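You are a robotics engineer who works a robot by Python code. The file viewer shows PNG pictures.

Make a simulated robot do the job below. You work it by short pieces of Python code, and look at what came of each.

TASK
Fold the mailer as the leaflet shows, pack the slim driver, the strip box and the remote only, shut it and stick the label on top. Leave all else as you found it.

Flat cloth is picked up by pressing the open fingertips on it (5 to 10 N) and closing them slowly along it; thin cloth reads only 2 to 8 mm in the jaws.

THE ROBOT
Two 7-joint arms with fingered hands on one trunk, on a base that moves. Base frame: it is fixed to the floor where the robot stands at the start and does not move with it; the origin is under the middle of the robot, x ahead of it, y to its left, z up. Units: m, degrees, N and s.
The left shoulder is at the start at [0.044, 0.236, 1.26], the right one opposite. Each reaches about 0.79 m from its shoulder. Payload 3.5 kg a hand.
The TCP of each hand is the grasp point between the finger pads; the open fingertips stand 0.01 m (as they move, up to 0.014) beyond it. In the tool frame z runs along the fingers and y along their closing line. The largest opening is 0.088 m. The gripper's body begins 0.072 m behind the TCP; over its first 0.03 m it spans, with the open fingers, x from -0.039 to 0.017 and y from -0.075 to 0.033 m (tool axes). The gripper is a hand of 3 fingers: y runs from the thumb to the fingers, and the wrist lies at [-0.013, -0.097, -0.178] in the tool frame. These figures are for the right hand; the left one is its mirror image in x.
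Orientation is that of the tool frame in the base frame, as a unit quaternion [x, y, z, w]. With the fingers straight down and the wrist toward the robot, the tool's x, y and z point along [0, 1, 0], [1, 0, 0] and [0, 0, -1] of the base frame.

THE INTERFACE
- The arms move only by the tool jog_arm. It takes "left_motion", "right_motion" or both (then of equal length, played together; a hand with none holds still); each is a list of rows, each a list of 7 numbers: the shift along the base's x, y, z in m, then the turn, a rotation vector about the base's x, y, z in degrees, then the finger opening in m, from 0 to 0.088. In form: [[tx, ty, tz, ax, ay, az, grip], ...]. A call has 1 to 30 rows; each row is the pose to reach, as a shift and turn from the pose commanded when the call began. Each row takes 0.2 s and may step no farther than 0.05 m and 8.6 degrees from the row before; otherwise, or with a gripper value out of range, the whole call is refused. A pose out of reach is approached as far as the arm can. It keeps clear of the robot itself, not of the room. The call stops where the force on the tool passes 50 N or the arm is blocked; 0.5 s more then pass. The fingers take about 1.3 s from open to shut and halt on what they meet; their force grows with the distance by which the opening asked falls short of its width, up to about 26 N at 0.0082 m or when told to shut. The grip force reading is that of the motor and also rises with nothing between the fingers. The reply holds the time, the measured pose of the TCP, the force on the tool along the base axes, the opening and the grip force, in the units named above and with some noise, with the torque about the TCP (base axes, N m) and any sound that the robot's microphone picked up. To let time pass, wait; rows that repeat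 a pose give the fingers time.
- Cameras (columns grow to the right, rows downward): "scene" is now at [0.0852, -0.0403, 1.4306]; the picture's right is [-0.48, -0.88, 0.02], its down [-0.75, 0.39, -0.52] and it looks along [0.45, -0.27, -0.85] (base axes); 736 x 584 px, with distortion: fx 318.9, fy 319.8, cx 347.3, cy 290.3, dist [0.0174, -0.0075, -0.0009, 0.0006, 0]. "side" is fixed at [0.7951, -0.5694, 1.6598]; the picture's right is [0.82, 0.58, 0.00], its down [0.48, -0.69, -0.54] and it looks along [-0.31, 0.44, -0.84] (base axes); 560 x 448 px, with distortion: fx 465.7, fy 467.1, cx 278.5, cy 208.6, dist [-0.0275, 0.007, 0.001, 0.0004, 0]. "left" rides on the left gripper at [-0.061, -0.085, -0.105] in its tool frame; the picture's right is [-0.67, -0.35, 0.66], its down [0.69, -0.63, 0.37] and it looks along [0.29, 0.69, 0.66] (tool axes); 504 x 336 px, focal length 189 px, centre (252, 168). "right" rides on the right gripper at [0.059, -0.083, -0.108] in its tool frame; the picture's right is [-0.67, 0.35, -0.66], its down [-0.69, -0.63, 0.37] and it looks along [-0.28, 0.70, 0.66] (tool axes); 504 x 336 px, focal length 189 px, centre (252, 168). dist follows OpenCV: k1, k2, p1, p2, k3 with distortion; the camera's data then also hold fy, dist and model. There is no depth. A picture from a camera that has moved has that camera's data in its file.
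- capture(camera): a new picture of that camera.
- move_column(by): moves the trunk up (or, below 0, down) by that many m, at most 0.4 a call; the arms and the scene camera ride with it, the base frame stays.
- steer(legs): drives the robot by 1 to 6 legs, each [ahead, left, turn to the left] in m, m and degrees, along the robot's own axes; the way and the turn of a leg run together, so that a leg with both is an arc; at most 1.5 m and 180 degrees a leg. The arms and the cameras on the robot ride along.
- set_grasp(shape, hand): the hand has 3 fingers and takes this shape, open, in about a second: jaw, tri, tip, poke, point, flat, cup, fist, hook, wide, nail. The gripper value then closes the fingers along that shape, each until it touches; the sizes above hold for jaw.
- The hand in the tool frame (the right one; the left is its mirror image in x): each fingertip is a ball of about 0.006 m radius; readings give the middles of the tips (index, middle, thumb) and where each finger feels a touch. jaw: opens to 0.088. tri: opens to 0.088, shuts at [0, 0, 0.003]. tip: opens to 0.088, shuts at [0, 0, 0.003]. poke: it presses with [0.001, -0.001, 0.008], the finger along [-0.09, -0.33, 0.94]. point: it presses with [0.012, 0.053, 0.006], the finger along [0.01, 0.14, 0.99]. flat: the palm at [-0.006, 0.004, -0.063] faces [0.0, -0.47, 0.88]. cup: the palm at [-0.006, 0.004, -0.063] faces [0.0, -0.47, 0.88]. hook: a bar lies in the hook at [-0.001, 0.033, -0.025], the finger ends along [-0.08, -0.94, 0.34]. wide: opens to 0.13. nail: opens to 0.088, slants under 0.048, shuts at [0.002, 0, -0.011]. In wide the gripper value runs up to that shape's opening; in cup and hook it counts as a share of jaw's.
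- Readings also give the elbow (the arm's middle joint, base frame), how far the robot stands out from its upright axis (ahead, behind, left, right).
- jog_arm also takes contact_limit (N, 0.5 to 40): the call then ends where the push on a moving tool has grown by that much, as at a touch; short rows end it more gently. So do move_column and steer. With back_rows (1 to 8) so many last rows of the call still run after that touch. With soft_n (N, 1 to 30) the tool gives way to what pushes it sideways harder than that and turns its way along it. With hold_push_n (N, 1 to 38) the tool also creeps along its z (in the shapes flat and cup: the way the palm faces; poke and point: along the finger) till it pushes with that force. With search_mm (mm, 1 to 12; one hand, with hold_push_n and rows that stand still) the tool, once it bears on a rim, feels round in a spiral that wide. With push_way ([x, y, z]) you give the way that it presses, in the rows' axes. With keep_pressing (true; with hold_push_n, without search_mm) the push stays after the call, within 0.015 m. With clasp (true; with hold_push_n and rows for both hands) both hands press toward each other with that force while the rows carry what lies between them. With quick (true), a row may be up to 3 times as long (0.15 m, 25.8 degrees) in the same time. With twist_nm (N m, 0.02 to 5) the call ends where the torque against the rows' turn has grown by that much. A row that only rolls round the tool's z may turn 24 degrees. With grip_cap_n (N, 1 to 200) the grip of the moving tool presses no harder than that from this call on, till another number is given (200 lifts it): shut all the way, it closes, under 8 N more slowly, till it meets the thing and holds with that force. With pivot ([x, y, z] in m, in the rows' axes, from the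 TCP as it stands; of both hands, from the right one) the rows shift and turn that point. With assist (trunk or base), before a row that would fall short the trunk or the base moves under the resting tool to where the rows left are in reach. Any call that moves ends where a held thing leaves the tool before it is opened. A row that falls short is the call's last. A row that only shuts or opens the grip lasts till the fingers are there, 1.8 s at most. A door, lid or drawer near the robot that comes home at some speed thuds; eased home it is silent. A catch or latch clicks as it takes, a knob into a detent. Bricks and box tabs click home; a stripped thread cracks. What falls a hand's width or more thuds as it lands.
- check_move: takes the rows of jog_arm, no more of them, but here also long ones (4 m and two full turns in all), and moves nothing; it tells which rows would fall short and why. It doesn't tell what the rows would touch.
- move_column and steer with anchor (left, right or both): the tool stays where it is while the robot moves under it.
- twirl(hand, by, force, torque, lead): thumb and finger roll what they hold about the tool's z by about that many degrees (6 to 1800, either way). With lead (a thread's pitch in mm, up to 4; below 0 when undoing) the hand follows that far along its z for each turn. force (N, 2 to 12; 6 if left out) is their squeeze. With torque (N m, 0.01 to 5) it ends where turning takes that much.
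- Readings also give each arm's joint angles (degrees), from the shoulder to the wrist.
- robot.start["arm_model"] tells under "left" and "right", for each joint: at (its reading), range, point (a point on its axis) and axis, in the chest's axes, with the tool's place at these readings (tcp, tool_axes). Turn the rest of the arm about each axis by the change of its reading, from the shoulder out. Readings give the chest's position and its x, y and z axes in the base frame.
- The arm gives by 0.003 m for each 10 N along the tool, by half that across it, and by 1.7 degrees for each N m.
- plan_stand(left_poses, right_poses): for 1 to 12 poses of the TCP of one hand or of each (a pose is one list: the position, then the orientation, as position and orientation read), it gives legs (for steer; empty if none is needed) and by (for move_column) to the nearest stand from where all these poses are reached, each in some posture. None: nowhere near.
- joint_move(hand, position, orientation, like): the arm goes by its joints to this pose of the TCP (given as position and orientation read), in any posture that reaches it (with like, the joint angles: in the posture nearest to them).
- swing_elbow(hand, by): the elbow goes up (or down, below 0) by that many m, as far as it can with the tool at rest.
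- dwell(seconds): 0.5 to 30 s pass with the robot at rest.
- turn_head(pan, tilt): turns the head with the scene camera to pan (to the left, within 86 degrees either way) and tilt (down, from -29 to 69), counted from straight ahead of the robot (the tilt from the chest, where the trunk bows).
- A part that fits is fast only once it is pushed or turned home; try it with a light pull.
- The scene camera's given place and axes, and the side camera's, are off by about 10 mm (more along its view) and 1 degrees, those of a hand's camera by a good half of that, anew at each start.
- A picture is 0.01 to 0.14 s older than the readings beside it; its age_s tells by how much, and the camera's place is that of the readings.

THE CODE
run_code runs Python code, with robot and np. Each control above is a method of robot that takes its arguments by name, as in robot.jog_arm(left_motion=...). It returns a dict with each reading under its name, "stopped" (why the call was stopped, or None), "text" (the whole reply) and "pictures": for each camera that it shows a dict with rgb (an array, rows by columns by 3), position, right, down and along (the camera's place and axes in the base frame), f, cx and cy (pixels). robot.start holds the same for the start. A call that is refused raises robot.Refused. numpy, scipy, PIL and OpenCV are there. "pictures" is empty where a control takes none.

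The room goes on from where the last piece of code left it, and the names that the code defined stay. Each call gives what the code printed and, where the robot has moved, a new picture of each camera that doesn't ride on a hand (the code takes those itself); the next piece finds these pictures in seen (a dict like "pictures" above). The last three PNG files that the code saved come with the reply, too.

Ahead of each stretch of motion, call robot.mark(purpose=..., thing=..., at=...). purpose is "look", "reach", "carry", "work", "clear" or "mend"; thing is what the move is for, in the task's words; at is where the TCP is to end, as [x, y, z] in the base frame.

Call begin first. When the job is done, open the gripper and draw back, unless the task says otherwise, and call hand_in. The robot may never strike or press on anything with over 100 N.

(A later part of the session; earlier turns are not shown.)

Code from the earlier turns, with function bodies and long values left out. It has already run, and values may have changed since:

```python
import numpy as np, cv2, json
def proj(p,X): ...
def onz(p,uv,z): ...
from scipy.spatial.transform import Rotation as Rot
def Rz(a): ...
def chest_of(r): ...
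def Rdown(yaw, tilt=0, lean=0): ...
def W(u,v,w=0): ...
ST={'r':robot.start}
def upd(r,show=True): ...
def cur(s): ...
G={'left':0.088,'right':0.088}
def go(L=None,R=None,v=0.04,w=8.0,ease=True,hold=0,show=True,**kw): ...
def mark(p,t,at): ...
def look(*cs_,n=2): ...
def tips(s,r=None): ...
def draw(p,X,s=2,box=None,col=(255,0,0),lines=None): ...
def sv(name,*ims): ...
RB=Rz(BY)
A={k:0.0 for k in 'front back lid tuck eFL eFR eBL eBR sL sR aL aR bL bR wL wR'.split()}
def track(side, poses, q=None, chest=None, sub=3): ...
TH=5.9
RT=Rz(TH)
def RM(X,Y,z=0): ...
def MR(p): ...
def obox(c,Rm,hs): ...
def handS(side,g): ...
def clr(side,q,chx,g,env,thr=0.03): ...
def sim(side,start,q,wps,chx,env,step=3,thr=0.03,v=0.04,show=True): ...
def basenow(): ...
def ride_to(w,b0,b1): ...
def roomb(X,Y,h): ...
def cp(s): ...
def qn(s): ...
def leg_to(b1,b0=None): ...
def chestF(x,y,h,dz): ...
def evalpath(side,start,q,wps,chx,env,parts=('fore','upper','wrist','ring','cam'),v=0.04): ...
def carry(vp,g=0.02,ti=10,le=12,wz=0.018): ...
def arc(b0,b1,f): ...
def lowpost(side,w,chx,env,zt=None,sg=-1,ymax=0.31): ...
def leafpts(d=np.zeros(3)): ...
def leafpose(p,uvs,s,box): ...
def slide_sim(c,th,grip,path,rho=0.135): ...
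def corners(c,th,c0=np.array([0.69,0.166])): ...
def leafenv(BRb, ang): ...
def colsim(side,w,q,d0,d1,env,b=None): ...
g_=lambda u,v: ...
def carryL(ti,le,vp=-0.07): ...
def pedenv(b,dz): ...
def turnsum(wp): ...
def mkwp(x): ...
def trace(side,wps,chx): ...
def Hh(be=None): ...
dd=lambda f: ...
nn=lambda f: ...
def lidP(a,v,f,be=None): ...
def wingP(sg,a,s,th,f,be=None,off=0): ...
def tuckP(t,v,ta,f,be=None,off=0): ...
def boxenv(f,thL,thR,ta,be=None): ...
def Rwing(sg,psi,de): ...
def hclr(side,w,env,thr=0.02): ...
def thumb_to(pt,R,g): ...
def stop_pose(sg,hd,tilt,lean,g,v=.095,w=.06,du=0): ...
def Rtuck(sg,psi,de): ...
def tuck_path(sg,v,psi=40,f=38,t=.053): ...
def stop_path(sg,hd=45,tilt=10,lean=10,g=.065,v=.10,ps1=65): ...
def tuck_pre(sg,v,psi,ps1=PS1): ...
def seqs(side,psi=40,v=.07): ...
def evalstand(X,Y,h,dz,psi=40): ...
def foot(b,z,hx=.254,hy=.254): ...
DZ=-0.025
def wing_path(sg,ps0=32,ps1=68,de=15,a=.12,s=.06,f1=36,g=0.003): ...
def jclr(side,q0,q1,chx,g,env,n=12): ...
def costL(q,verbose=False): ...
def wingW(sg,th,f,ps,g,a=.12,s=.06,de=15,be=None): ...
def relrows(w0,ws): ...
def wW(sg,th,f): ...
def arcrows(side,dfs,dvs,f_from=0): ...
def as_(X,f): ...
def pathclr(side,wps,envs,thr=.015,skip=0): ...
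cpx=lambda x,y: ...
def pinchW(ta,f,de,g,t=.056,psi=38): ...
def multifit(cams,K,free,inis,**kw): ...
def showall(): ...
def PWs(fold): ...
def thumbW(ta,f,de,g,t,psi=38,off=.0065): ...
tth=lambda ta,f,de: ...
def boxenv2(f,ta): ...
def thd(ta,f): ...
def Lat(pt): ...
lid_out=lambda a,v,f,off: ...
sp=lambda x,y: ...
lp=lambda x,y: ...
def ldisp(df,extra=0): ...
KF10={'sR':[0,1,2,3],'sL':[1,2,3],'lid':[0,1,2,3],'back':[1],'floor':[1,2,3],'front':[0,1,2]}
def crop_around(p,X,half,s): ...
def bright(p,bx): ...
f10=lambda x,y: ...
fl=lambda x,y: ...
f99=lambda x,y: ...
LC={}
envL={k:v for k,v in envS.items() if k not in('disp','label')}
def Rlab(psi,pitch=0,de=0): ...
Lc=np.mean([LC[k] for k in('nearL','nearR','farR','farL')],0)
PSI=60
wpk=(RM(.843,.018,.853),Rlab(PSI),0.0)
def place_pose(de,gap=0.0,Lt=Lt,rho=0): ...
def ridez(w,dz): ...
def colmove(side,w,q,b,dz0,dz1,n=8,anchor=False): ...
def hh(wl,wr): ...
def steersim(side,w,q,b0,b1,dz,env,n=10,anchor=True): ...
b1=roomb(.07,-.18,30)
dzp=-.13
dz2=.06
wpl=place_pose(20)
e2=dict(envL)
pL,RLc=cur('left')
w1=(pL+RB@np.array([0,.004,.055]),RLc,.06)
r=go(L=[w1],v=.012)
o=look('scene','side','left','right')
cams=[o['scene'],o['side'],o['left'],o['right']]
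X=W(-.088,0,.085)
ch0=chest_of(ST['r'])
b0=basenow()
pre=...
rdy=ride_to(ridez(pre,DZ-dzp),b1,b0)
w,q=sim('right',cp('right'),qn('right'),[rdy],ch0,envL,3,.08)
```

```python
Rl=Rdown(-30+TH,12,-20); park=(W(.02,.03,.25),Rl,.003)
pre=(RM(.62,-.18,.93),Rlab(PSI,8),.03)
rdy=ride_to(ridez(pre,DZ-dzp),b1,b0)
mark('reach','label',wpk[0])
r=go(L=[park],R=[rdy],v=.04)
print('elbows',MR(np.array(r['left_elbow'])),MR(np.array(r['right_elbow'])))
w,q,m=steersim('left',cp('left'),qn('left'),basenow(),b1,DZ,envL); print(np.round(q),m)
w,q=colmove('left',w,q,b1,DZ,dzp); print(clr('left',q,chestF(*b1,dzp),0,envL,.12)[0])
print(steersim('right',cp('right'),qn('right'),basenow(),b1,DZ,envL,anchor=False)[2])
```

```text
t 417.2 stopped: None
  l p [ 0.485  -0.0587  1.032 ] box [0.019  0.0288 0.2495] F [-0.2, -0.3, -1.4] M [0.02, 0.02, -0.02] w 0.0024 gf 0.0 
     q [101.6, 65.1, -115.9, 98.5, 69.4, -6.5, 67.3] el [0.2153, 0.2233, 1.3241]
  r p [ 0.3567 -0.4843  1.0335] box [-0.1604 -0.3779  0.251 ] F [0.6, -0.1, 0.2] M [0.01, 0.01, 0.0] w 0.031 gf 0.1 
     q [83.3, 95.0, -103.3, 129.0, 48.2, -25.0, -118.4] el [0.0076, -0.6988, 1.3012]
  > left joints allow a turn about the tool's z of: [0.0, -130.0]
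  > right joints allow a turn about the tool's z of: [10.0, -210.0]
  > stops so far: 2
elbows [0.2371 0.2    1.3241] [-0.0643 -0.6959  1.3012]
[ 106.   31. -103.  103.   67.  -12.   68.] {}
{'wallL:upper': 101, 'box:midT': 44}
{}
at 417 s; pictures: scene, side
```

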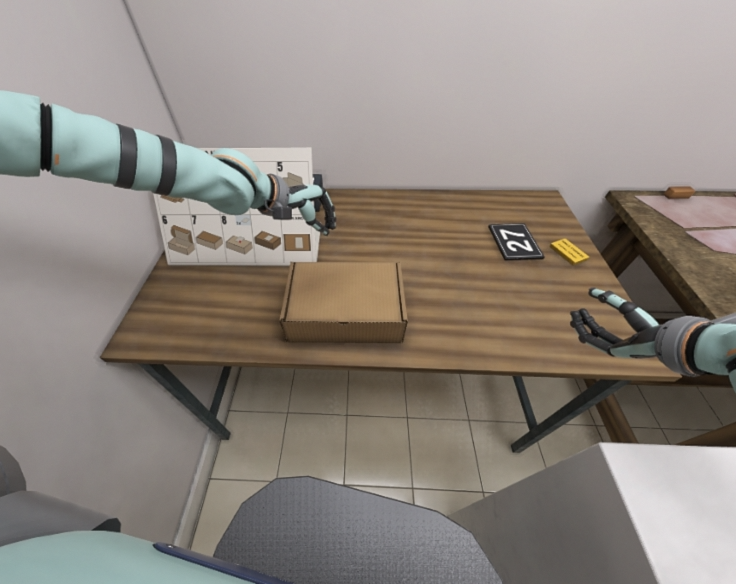

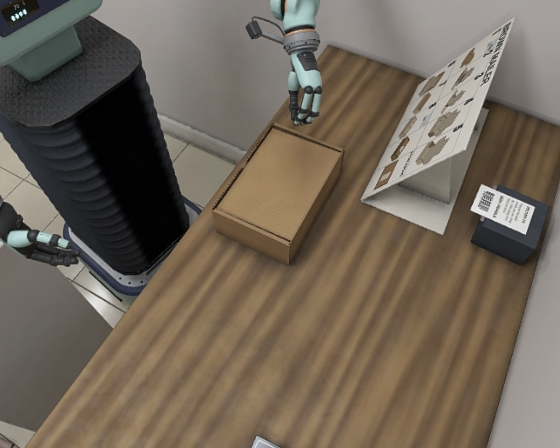

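```python
o=look('scene','side','left','right'); o_shut=o
mark('reach','label',wpk[0])
r=robot.steer(legs=[leg_to(b1)],anchor='left'); upd(r)
b=basenow(); print('base',b,MR(np.array([b[0],b[1],0])),b[2]-TH,'elbows',MR(np.array(r['left_elbow'])),MR(np.array(r['right_elbow'])),MR(cur('right')[0]),r['trunk travel left (down, up)'])
```

```text
t 423.5 stopped: None
  l p [ 0.4864 -0.0592  1.0316] box [0.0203 0.0281 0.2491] F [-0.4, 0.4, 0.6] M [-0.04, 0.02, 0.02] w 0.0024 gf 0.0 
     q [104.3, 31.7, -102.2, 103.2, 69.6, -12.8, 64.9] el [0.218, 0.2371, 1.3071]
  r p [ 0.6338 -0.1192  1.0343] box [ 0.1592 -0.0494  0.2518] F [0.3, -0.7, 0.8] M [0.0, 0.02, -0.01] w 0.031 gf 0.0 
     q [83.4, 95.0, -103.3, 129.0, 48.3, -25.1, -118.5] el [0.5096, -0.5067, 1.3012]
  > stops so far: 2
base (0.0895, -0.1753, 35.8) [ 0.071  -0.1836  0.    ] 29.9 elbows [0.2412 0.2134 1.3071] [ 0.4548 -0.5564  1.3012] [ 0.6182 -0.1837  1.0343] [-0.3, 0.154]
at 424 s; pictures: scene, side
```

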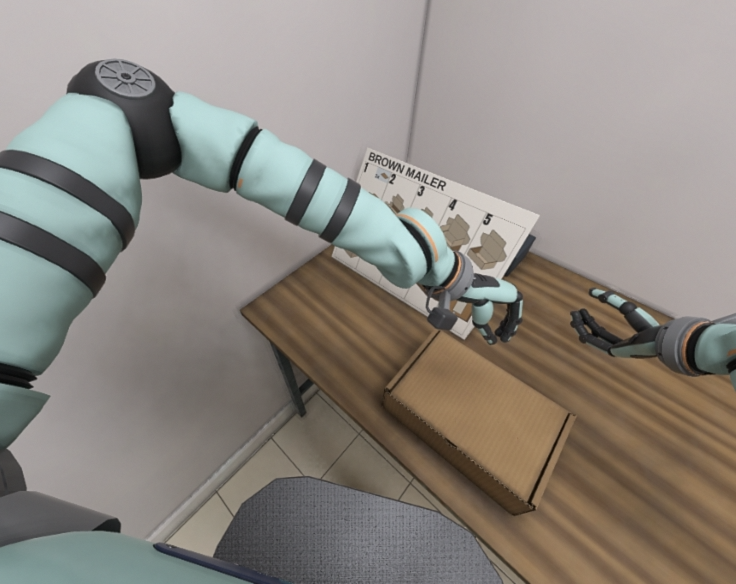

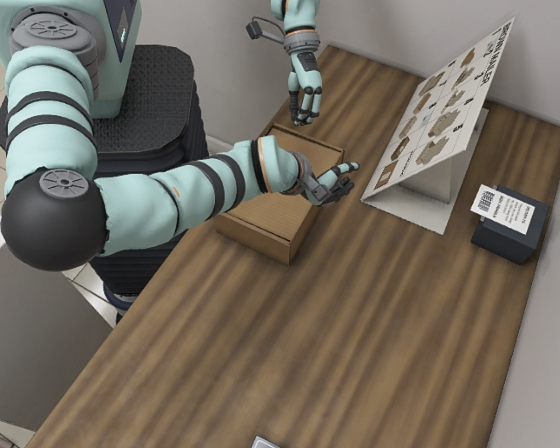

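```python
b1=basenow()
c1=hclr('right',ridez(cp('right'),-.105),envL,.06); c2=hclr('left',ridez(cp('left'),-.105),envL,.06); print(c1,c2)
if min(list(c1.values())+list(c2.values())+[99])>20:
    r=robot.move_column(by=-.105); upd(r); DZ=DZ-.105
    r=robot.turn_head(pan=-20,tilt=48); upd(r,False)
    print('elbows',MR(np.array(r['left_elbow'])),MR(np.array(r['right_elbow'])),MR(cur('right')[0]),r['trunk travel left (down, up)'])
    ch1=chest_of(ST['r'])
    app=[(wpk[0]-.15*wpk[1][:,2]+RT@np.array([0,-.01,.03]),wpk[1],.03),(wpk[0]-.06*wpk[1][:,2],wpk[1],.028),(wpk[0],wpk[1],.024)]
    sim('right',cp('right'),qn('right'),app,ch1,envL,1,.05)
```

```text
{'box:palm': 37, 'box:mid': 32, 'box:idx': 41} {'box:idxT': 49, 'box:mid': 55, 'box:thT': 44, 'box:th': 54, 'box:idx': 59, 'box:midT': 44}
t 425.3 stopped: None
  l p [ 0.4839 -0.0607  0.9271] box [0.0176 0.027  0.1446] F [0.4, -0.1, -0.1] M [0.02, 0.0, 0.02] w 0.0024 gf 0.1 
     q [94.5, 35.3, -82.9, 111.4, 70.6, -36.3, 65.2] el [0.2326, 0.2874, 1.1203]
  r p [ 0.632  -0.1196  0.9295] box [ 0.1574 -0.0496  0.147 ] F [0.0, 0.0, -0.1] M [0.03, 0.01, 0.03] w 0.031 gf 0.0 
     q [65.8, 103.1, -78.2, 136.6, 51.1, -28.9, -120.5] el [0.5142, -0.5171, 1.1869]
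  > stops so far: 2
elbows [0.2601 0.2586 1.1189] [ 0.4559 -0.5634  1.1841] [ 0.6176 -0.1838  0.9308] [-0.195, 0.259]
 0 [ 0.65 -0.17  0.92] [66, 98, -79, 128, 52, -25, -124] el [ 0.48 -0.55  1.17]  {'box:palm': 47}
 1 [ 0.68 -0.16  0.91] [67, 93, -80, 120, 53, -22, -129] el [ 0.49 -0.54  1.15]  {}
 2 [ 0.72 -0.14  0.9 ] [69, 87, -83, 111, 56, -18, -135] el [ 0.51 -0.52  1.14]  {}
 3 [ 0.75 -0.13  0.89] [73, 82, -87, 102, 60, -12, -142] el [ 0.52 -0.49  1.13]  {}
 4 [ 0.77 -0.11  0.88] [78, 76, -94, 93, 65, -7, -147] el [ 0.54 -0.46  1.13]  {}
 5 [ 0.79 -0.08  0.87] [82, 69, -99, 85, 69, -5, -149] el [ 0.55 -0.42  1.12]  {'table:mid': 48}
 6 [ 0.81 -0.05  0.86] [90, 60, -112, 76, 73, 3, -149] el [ 0.56 -0.37  1.13]  {'table:mid': 37, 'disp:idxT': 50, 'bar:idxT': 47}
 7 [ 0.82 -0.01  0.85] [97, 48, -128, 65, 70, 13, -136] el [ 0.56 -0.31  1.14]  {'table:mid': 34, 'rib1:midT': 44, 'disp:idxT': 31, 'bar:idxT': 23}
 8 [0.84 0.02 0.85] [99, 37, -141, 52, 64, 21, -120] el [ 0.55 -0.26  1.12]  {'table:mid': 34, 'leaf:wrist': 43, 'rib1:mid': 33, 'disp:idxT': 12, 'bar:idxT': 7}
at 427 s; pictures: scene, side
```

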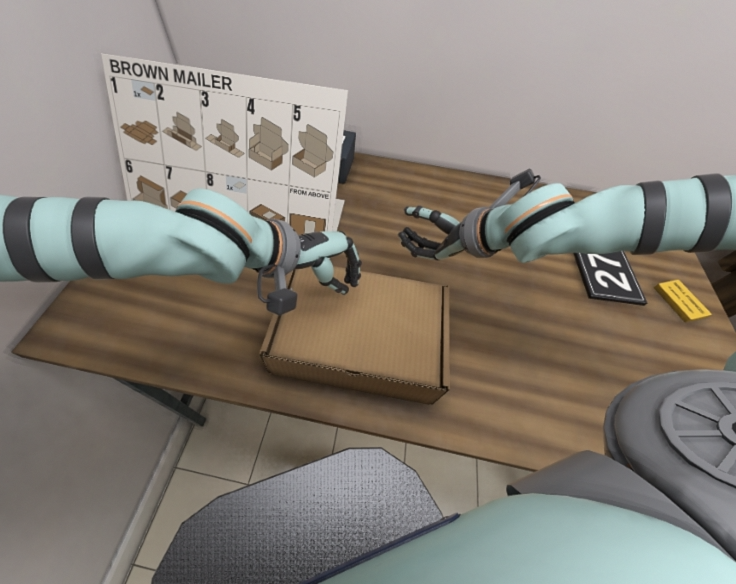

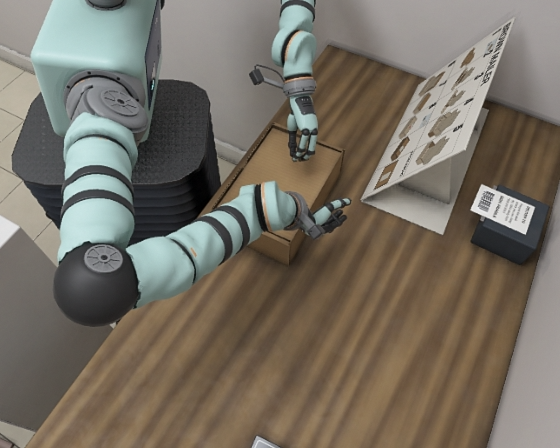

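```python
o=look('scene','side','right'); oA=o
app=[(wpk[0]-.15*wpk[1][:,2]+RT@np.array([0,-.01,.03]),wpk[1],.03),(wpk[0]-.07*wpk[1][:,2],wpk[1],.03)]
mark('reach','label',wpk[0])
r=go(R=app,v=.04)
o=look('scene','side','right'); oB=o
lab=[LC[k] for k in('nearL','nearR','farR','farL','nearL')]
sv('a.png',draw(o['right'],tips('right'),3.5,lines=[lab,[LC['barR'],LC['barL']]]))
sv('b.png',draw(o['side'],tips('right'),8,(380,140,560,290),lines=[lab,[LC['barR'],LC['barL']]]))
print(MR(tips('right')[0]),MR(tips('right')[1]),MR(tips('right')[2]))
```

```text
t 429.6 stopped: None
  l p [ 0.486  -0.0599  0.9263] box [0.0198 0.0275 0.1438] F [-0.3, -0.7, 0.0] M [0.0, 0.01, 0.01] w 0.0024 gf 0.1 
     q [94.8, 35.4, -82.8, 111.7, 70.7, -36.5, 65.6] el [0.2286, 0.2859, 1.1188]
  r p [0.8083 0.0439 0.8504] box [0.3524 0.0911 0.0679] F [-0.7, -0.1, 0.4] M [0.0, 0.0, 0.02] w 0.031 gf 0.0 
     q [88.5, 59.5, -108.9, 75.9, 61.8, 0.7, -138.4] el [0.5963, -0.3155, 1.1214]
  > right joints allow a turn about the tool's z of: [0.0, 0.0]
  > stops so far: 2
[ 0.8147 -0.0395  0.8294] [ 0.8023 -0.0325  0.8293] [ 0.8094 -0.0382  0.8721]
at 430 s; pictures: scene, side, a.png, b.png
```

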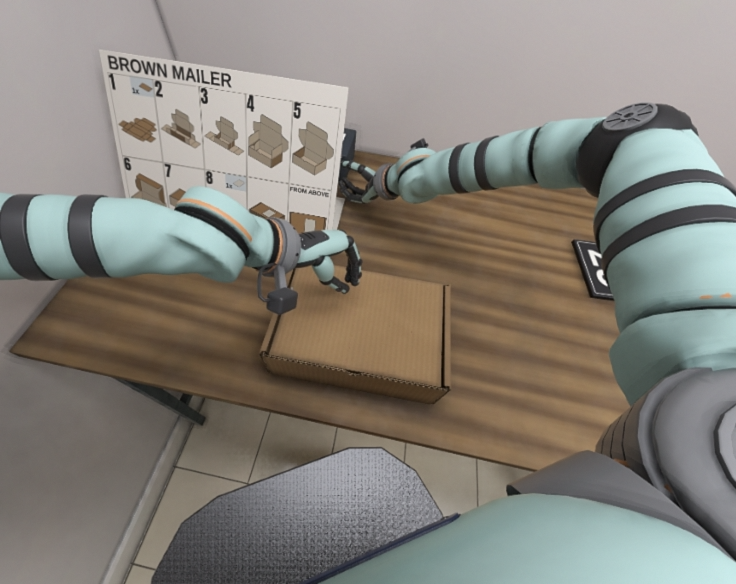

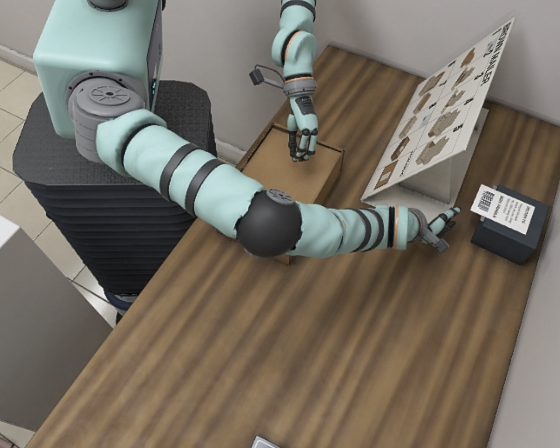

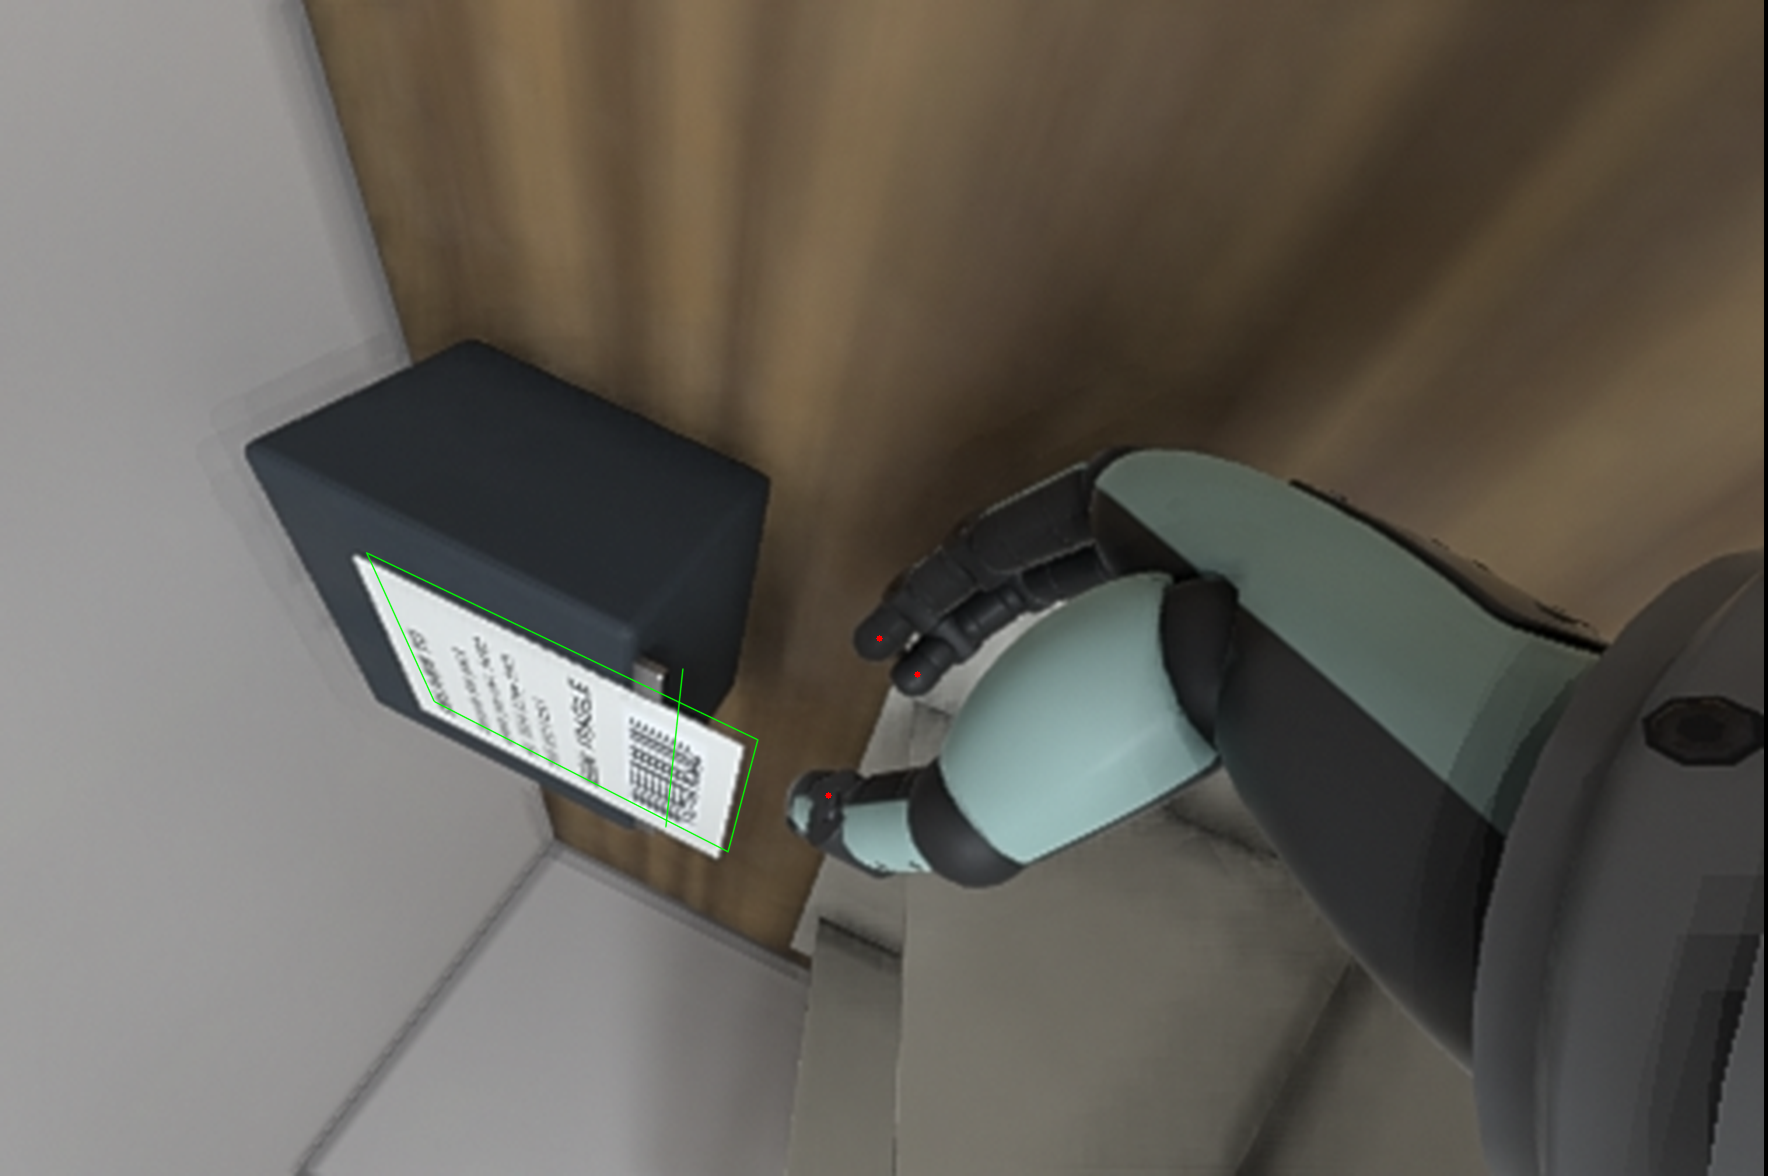

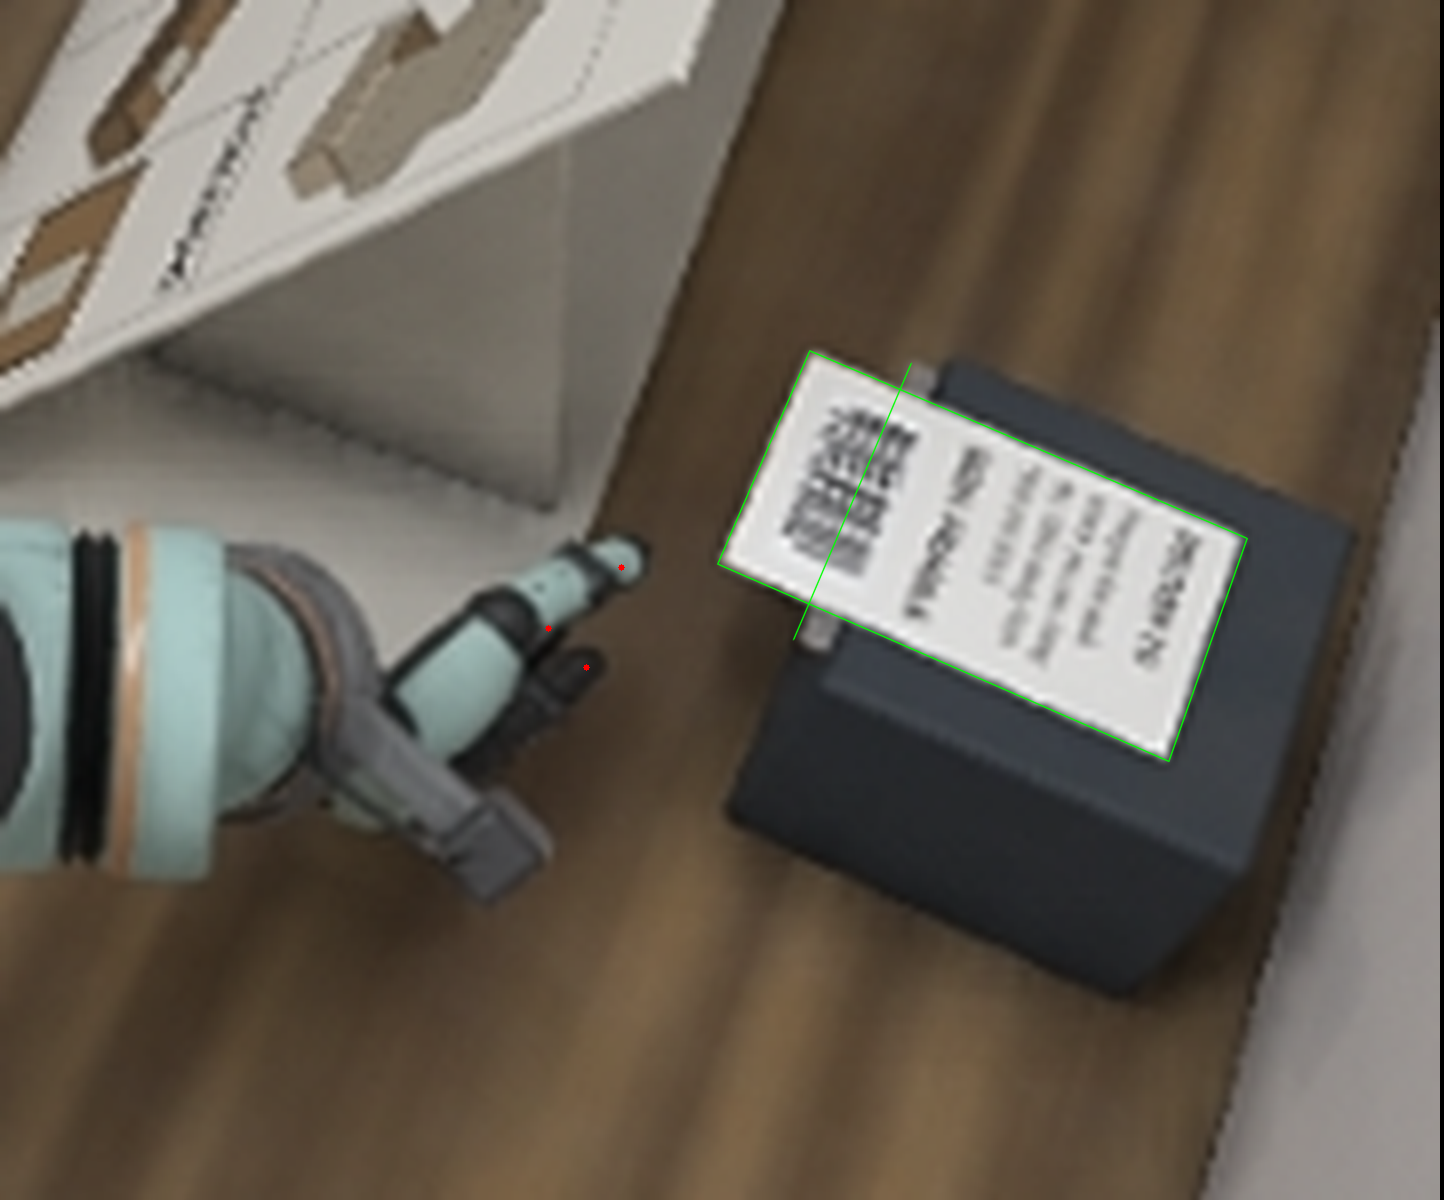

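```python
from scipy.optimize import least_squares
from scipy.ndimage import map_coordinates
def quad_edges(p,C,rng=4,n=25,skip=()):
    # sub-pixel bright->dark edge points around the quad C (3D), searched along the image normal
    g=np.asarray(p['rgb']).astype(float).mean(2); U=proj(p,np.array(C)); cen_=U.mean(0); out=[]
    for i in range(4):
        if i in skip: continue
        a,b=np.array(C[i]),np.array(C[(i+1)%4]); P_=proj(p,np.linspace(a,b,n+6)[3:-3]); d=U[(i+1)%4]-U[i]; d/=np.linalg.norm(d); nn=np.array([d[1],-d[0]])
        if nn@(P_.mean(0)-cen_)<0: nn=-nn
        for u in P_:
            s=np.arange(-rng,rng+.01,.25); xy=u+s[:,None]*nn
            v=map_coordinates(g,[xy[:,1],xy[:,0]],order=1); gr=-(v[4:]-v[:-4]); k=gr.argmax()
            if gr[k]>25 and 1<k<len(gr)-2:
                lo,hi=max(0,k-4),min(len(gr),k+5); wt=np.clip(gr[lo:hi]-.4*gr[k],0,None); out.append((i,u+nn*(s[2:-2][lo:hi]@wt/wt.sum())))
    return out
def labq(x,sz=(.058,.039)):
    R=RT@Rz(x[3])@Rot.from_euler('yx',[x[4],x[5]],degrees=True).as_matrix()
    return [x[:3]+R@np.array([a*sz[0],b*sz[1],0]) for a,b in((-1,1),(-1,-1),(1,-1),(1,1))]
def fitlab(cams,x0,free=(0,1,2,3),size=False,sz=(.058,.039),rngs=(6,3,2),skip=()):
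    x=np.r_[np.array(x0,float),sz]; fr=list(free)+([6,7] if size else [])
    for rng in rngs:
        E=[quad_edges(p,labq(x,x[6:]),rng,skip=skip) for p in cams]
        def res(y):
            xx=x.copy(); xx[fr]=y; C=labq(xx,xx[6:]); rr=[]
            for p,e in zip(cams,E):
                for i in range(4):
                    pts=np.array([u for k,u in e if k==i])
                    if not len(pts): continue
                    S=proj(p,np.linspace(C[i],C[(i+1)%4],7)); seg=np.argmin(np.linalg.norm(pts[:,None]-(S[1:]+S[:-1])[None]/2,axis=2),1)
                    d=S[seg+1]-S[seg]; d/=np.linalg.norm(d,axis=1)[:,None]; rr+=list((pts-S[seg])[:,0]*d[:,1]-(pts-S[seg])[:,1]*d[:,0])
            return np.array(rr)
        s=least_squares(res,x[fr],loss='soft_l1',f_scale=.4,x_scale=np.array([.001,.001,.001,1,1,1,.001,.001])[fr]); x[fr]=s.x
    return x,len(s.fun),float(np.median(np.abs(s.fun)))
x0=np.r_[Lc+RT@np.array([.004,0,0]),-1.5,0,0]
for nm,cs,fr,szf in [('side',[oB['side']],(0,1,3),True),('B',[oB['right']],(0,1,2,3),False),('AB',[oA['right'],oB['right']],(0,1,2,3),True),('B+side',[oB['side'],oB['right']],(0,1,2,3),True)]:
    x,n,md=fitlab(cs,x0,fr,szf); print(nm,MR(x[:3]).round(4),x[3:].round(4),n,round(md,2),'near',[MR(c).round(4).tolist() for c in labq(x,x[6:])[:2]])
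    if nm=='AB': xAB=x
C=labq(xAB,xAB[6:])
sv('a.png',draw(oA['right'],None,8,crop_around(oA['right'],xAB[:3],50,8),lines=[C+C[:1]]),draw(oB['right'],tips('right'),6,crop_around(oB['right'],C[0],90,8),lines=[C+C[:1]]))
print('bar corner',MR(onz(oB['right'],[[663/3.5-.36,673/3.5-.36]],xAB[2]-.002)[0]))
```

```text
side [0.8919 0.0275 0.8532] [-1.603   0.      0.      0.0574  0.0384] 100 0.07 near [[0.8356, 0.0675, 0.8532], [0.8335, -0.0093, 0.8532]]
B [0.8937 0.0258 0.8569] [-1.6284  0.      0.      0.058   0.039 ] 100 0.13 near [[0.8368, 0.0665, 0.8569], [0.8346, -0.0115, 0.8569]]
AB [0.8945 0.028  0.856 ] [-1.6169  0.      0.      0.0585  0.0399] 200 0.14 near [[0.8372, 0.0695, 0.856], [0.835, -0.0102, 0.856]]
B+side [0.8915 0.0224 0.8586] [-1.6319  0.      0.      0.0566  0.0386] 200 0.22 near [[0.836, 0.0625, 0.8586], [0.8339, -0.0146, 0.8586]]
bar corner [ 0.8594 -0.0224  0.854 ]
at 430 s; pictures: a.png
```

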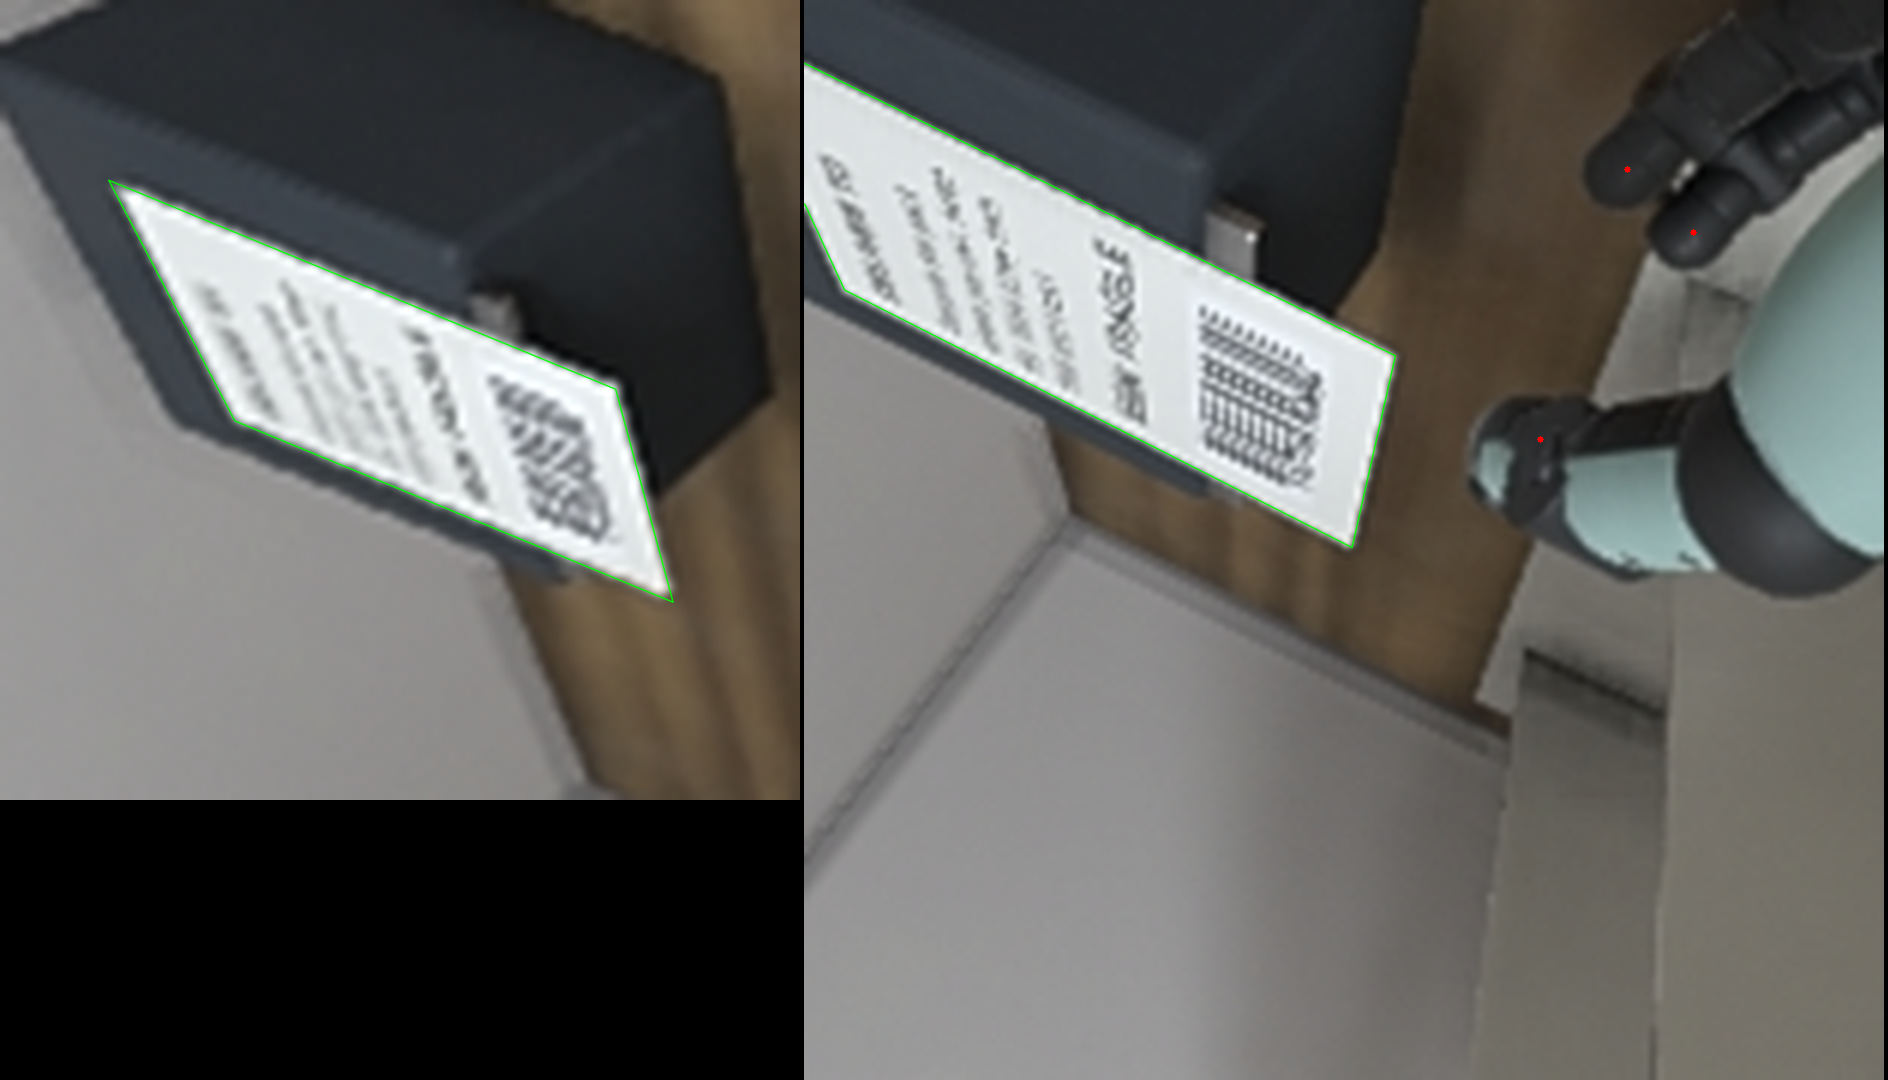

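```python
wpk=(RM(.846,.019,.856),Rlab(PSI),.024)
mark('reach','label',wpk[0])
w0=cp('right')
r=go(R=[(w0[0]*.5+wpk[0]*.5+RT@np.array([-.002,0,.002]),wpk[1],.028),wpk],v=.012)
o=look('side','right'); oC=o
print(MR(cur('right')[0]),[MR(t).round(4) for t in tips('right')], np.degrees(Rot.from_matrix(cur('right')[1]@wpk[1].T).as_rotvec()))
C=labq(xAB,xAB[6:])
sv('a.png',draw(o['right'],tips('right'),6,crop_around(o['right'],wpk[0],110,8),lines=[C+C[:1]]))
sv('b.png',draw(o['side'],tips('right'),10,(420,160,560,270)))
```

```text
t 431.9 stopped: None
  l p [ 0.4858 -0.0595  0.9263] box [0.0197 0.0279 0.1438] F [0.2, 0.6, 0.1] M [0.01, 0.02, -0.01] w 0.0024 gf 0.1 
     q [94.7, 35.4, -82.8, 111.6, 70.5, -36.5, 65.6] el [0.2286, 0.2859, 1.1188]
  r p [0.8383 0.1049 0.8554] box [0.3896 0.148  0.0729] F [0.4, 0.8, -0.7] M [0.0, 0.0, 0.0] w 0.0248 gf 0.1 
     q [99.1, 39.8, -135.7, 54.1, 59.2, 17.0, -118.3] el [0.579, -0.2099, 1.1295]
  > right joints allow a turn about the tool's z of: [30.0, -10.0]
  > stops so far: 2
[0.8446 0.0182 0.8554] [array([0.8502, 0.0184, 0.8369]), array([0.8383, 0.0255, 0.8366]), array([0.8448, 0.0201, 0.875 ])] [-0.0961 -0.0623 -0.1404]
at 432 s; pictures: scene, side, a.png, b.png
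```

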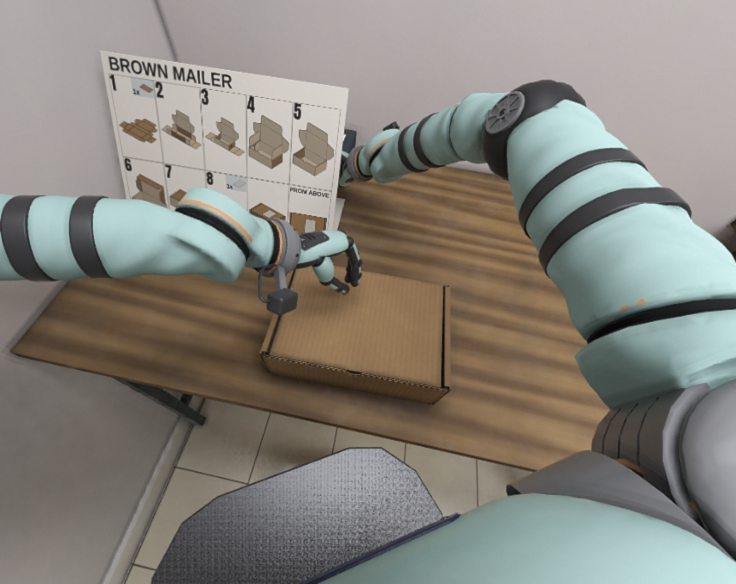

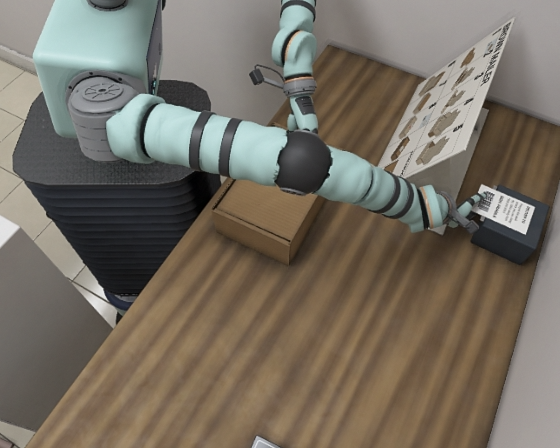

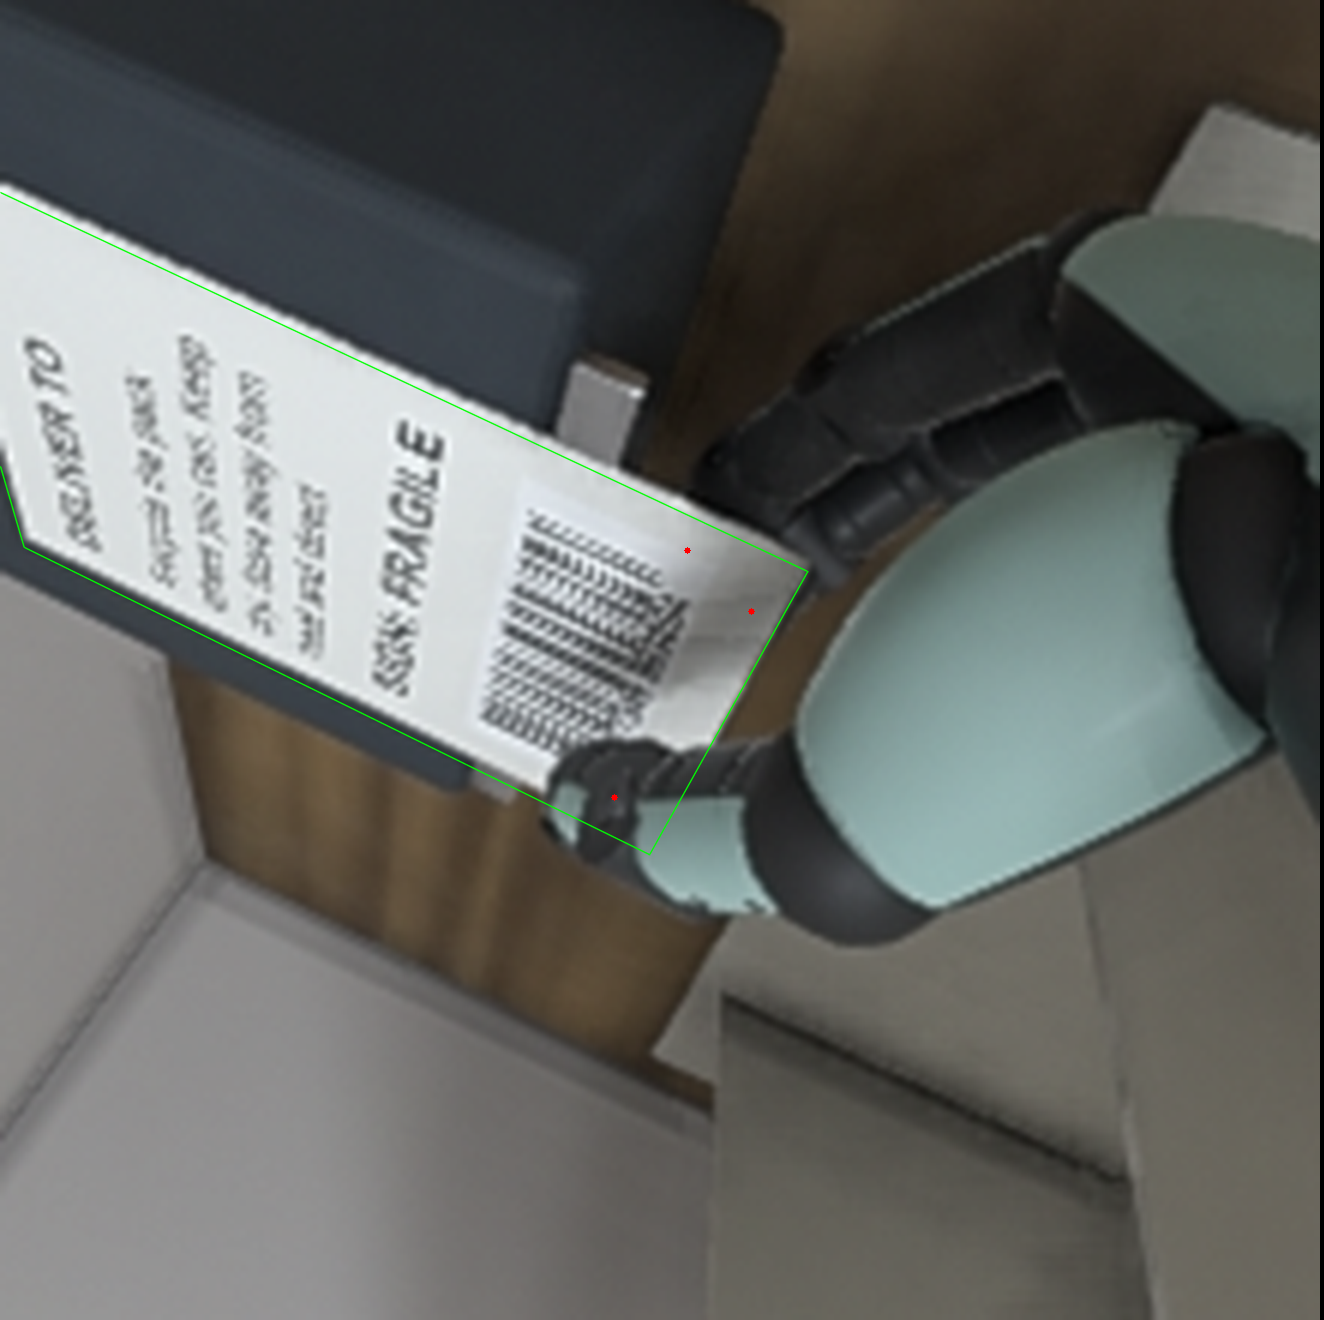

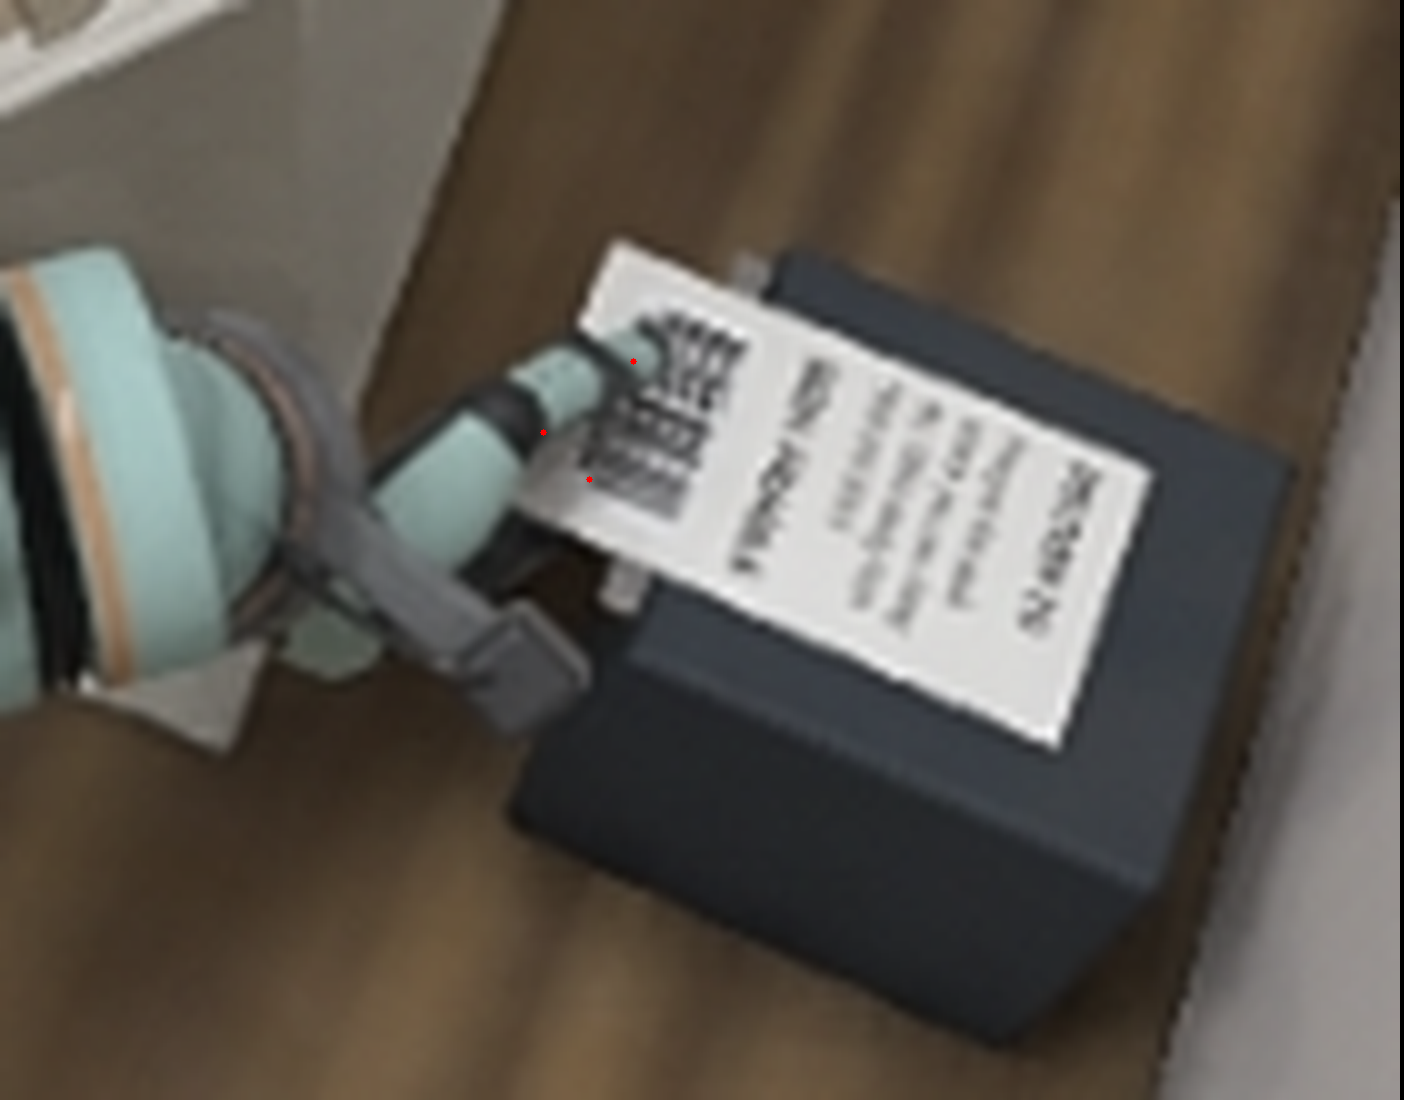

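```python
xC,n,md=fitlab([oA['right'],oB['right'],oC['right']],xAB[:6],(0,1,2,3),True,sz=xAB[6:],rngs=(3,2)); print(MR(xC[:3]).round(4),xC[3:].round(4),n,md,[MR(c).round(4).tolist() for c in labq(xC,xC[6:])[:2]])
xD,n,md=fitlab([oB['right'],oC['right']],xAB[:6],(0,1,2,3),True,sz=xAB[6:],rngs=(3,2)); print(MR(xD[:3]).round(4),xD[3:].round(4),n,md,[MR(c).round(4).tolist() for c in labq(xD,xD[6:])[:2]])
zl=(xC[2]+xD[2])/2
p,R=cur('right'); d=RT@np.array([.0018,0,0])+np.array([0,0,np.clip(zl-p[2],-.003,.003)]); print(d)
mark('reach','label',p+d)
rows=[[*d,0,0,0,g] for g in(.018,.012,.006,0,0,0,0)]
r=robot.jog_arm(right_motion=rows,grip_cap_n=10); G['right']=0.0; upd(r)
o=look('side','right'); oD=o
print(MR(cur('right')[0]),np.round(r['right_fingertips'],4),r.get('right_touch'))
C=labq(xC,xC[6:])
sv('a.png',draw(o['right'],tips('right'),5,(50,40,350,300),lines=[C+C[:1]]))
sv('b.png',draw(o['side'],tips('right'),10,(420,160,560,270)))
```

```text
[0.8928 0.0239 0.8575] [-1.4666  0.      0.      0.0571  0.0389] 287 0.29839238926736766 [[0.8367, 0.0643, 0.8575], [0.8347, -0.0135, 0.8575]]
[0.8921 0.0221 0.8583] [-1.4434  0.      0.      0.0565  0.0382] 187 0.2460438129378711 [[0.8367, 0.0617, 0.8583], [0.8347, -0.0147, 0.8583]]
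[0.0018 0.0002 0.0025]
t 434.9 stopped: None
  l p [ 0.4858 -0.0596  0.9263] box [0.0196 0.0278 0.1438] F [0.3, -0.5, 1.0] M [0.0, -0.01, 0.01] w 0.0024 gf 0.1 
     q [94.6, 35.3, -82.9, 111.6, 70.5, -36.4, 65.5] el [0.2286, 0.2859, 1.1188]
  r p [0.8405 0.1052 0.8585] box [0.3918 0.148  0.076 ] F [-0.2, 0.7, -0.2] M [-0.01, 0.03, -0.02] w 0.0046 gf 10.0 
     q [98.8, 39.9, -135.0, 53.3, 55.7, 17.1, -115.2] el [0.5824, -0.2079, 1.1272]
  > left_mean force: [0.02, -0.14, -0.16]
  > right_mean force: [-0.01, 0.04, -0.09]
  > right_touch: [[0.0048, 0.0015, 0.0018], [-0.0101, 0.0026, 0.0023], [0.0012, 0.0014, 0.0009]]
  > right joints allow a turn about the tool's z of: [30.0, -10.0]
  > stops so far: 2
[0.8469 0.0182 0.8585] [[ 0.0057  0.0047  0.002 ]
 [-0.009   0.0067  0.0027]
 [ 0.0007 -0.0028  0.0005]] [[0.0048, 0.0015, 0.0018], [-0.0101, 0.0026, 0.0023], [0.0012, 0.0014, 0.0009]]
at 435 s; pictures: scene, side, a.png, b.png
```

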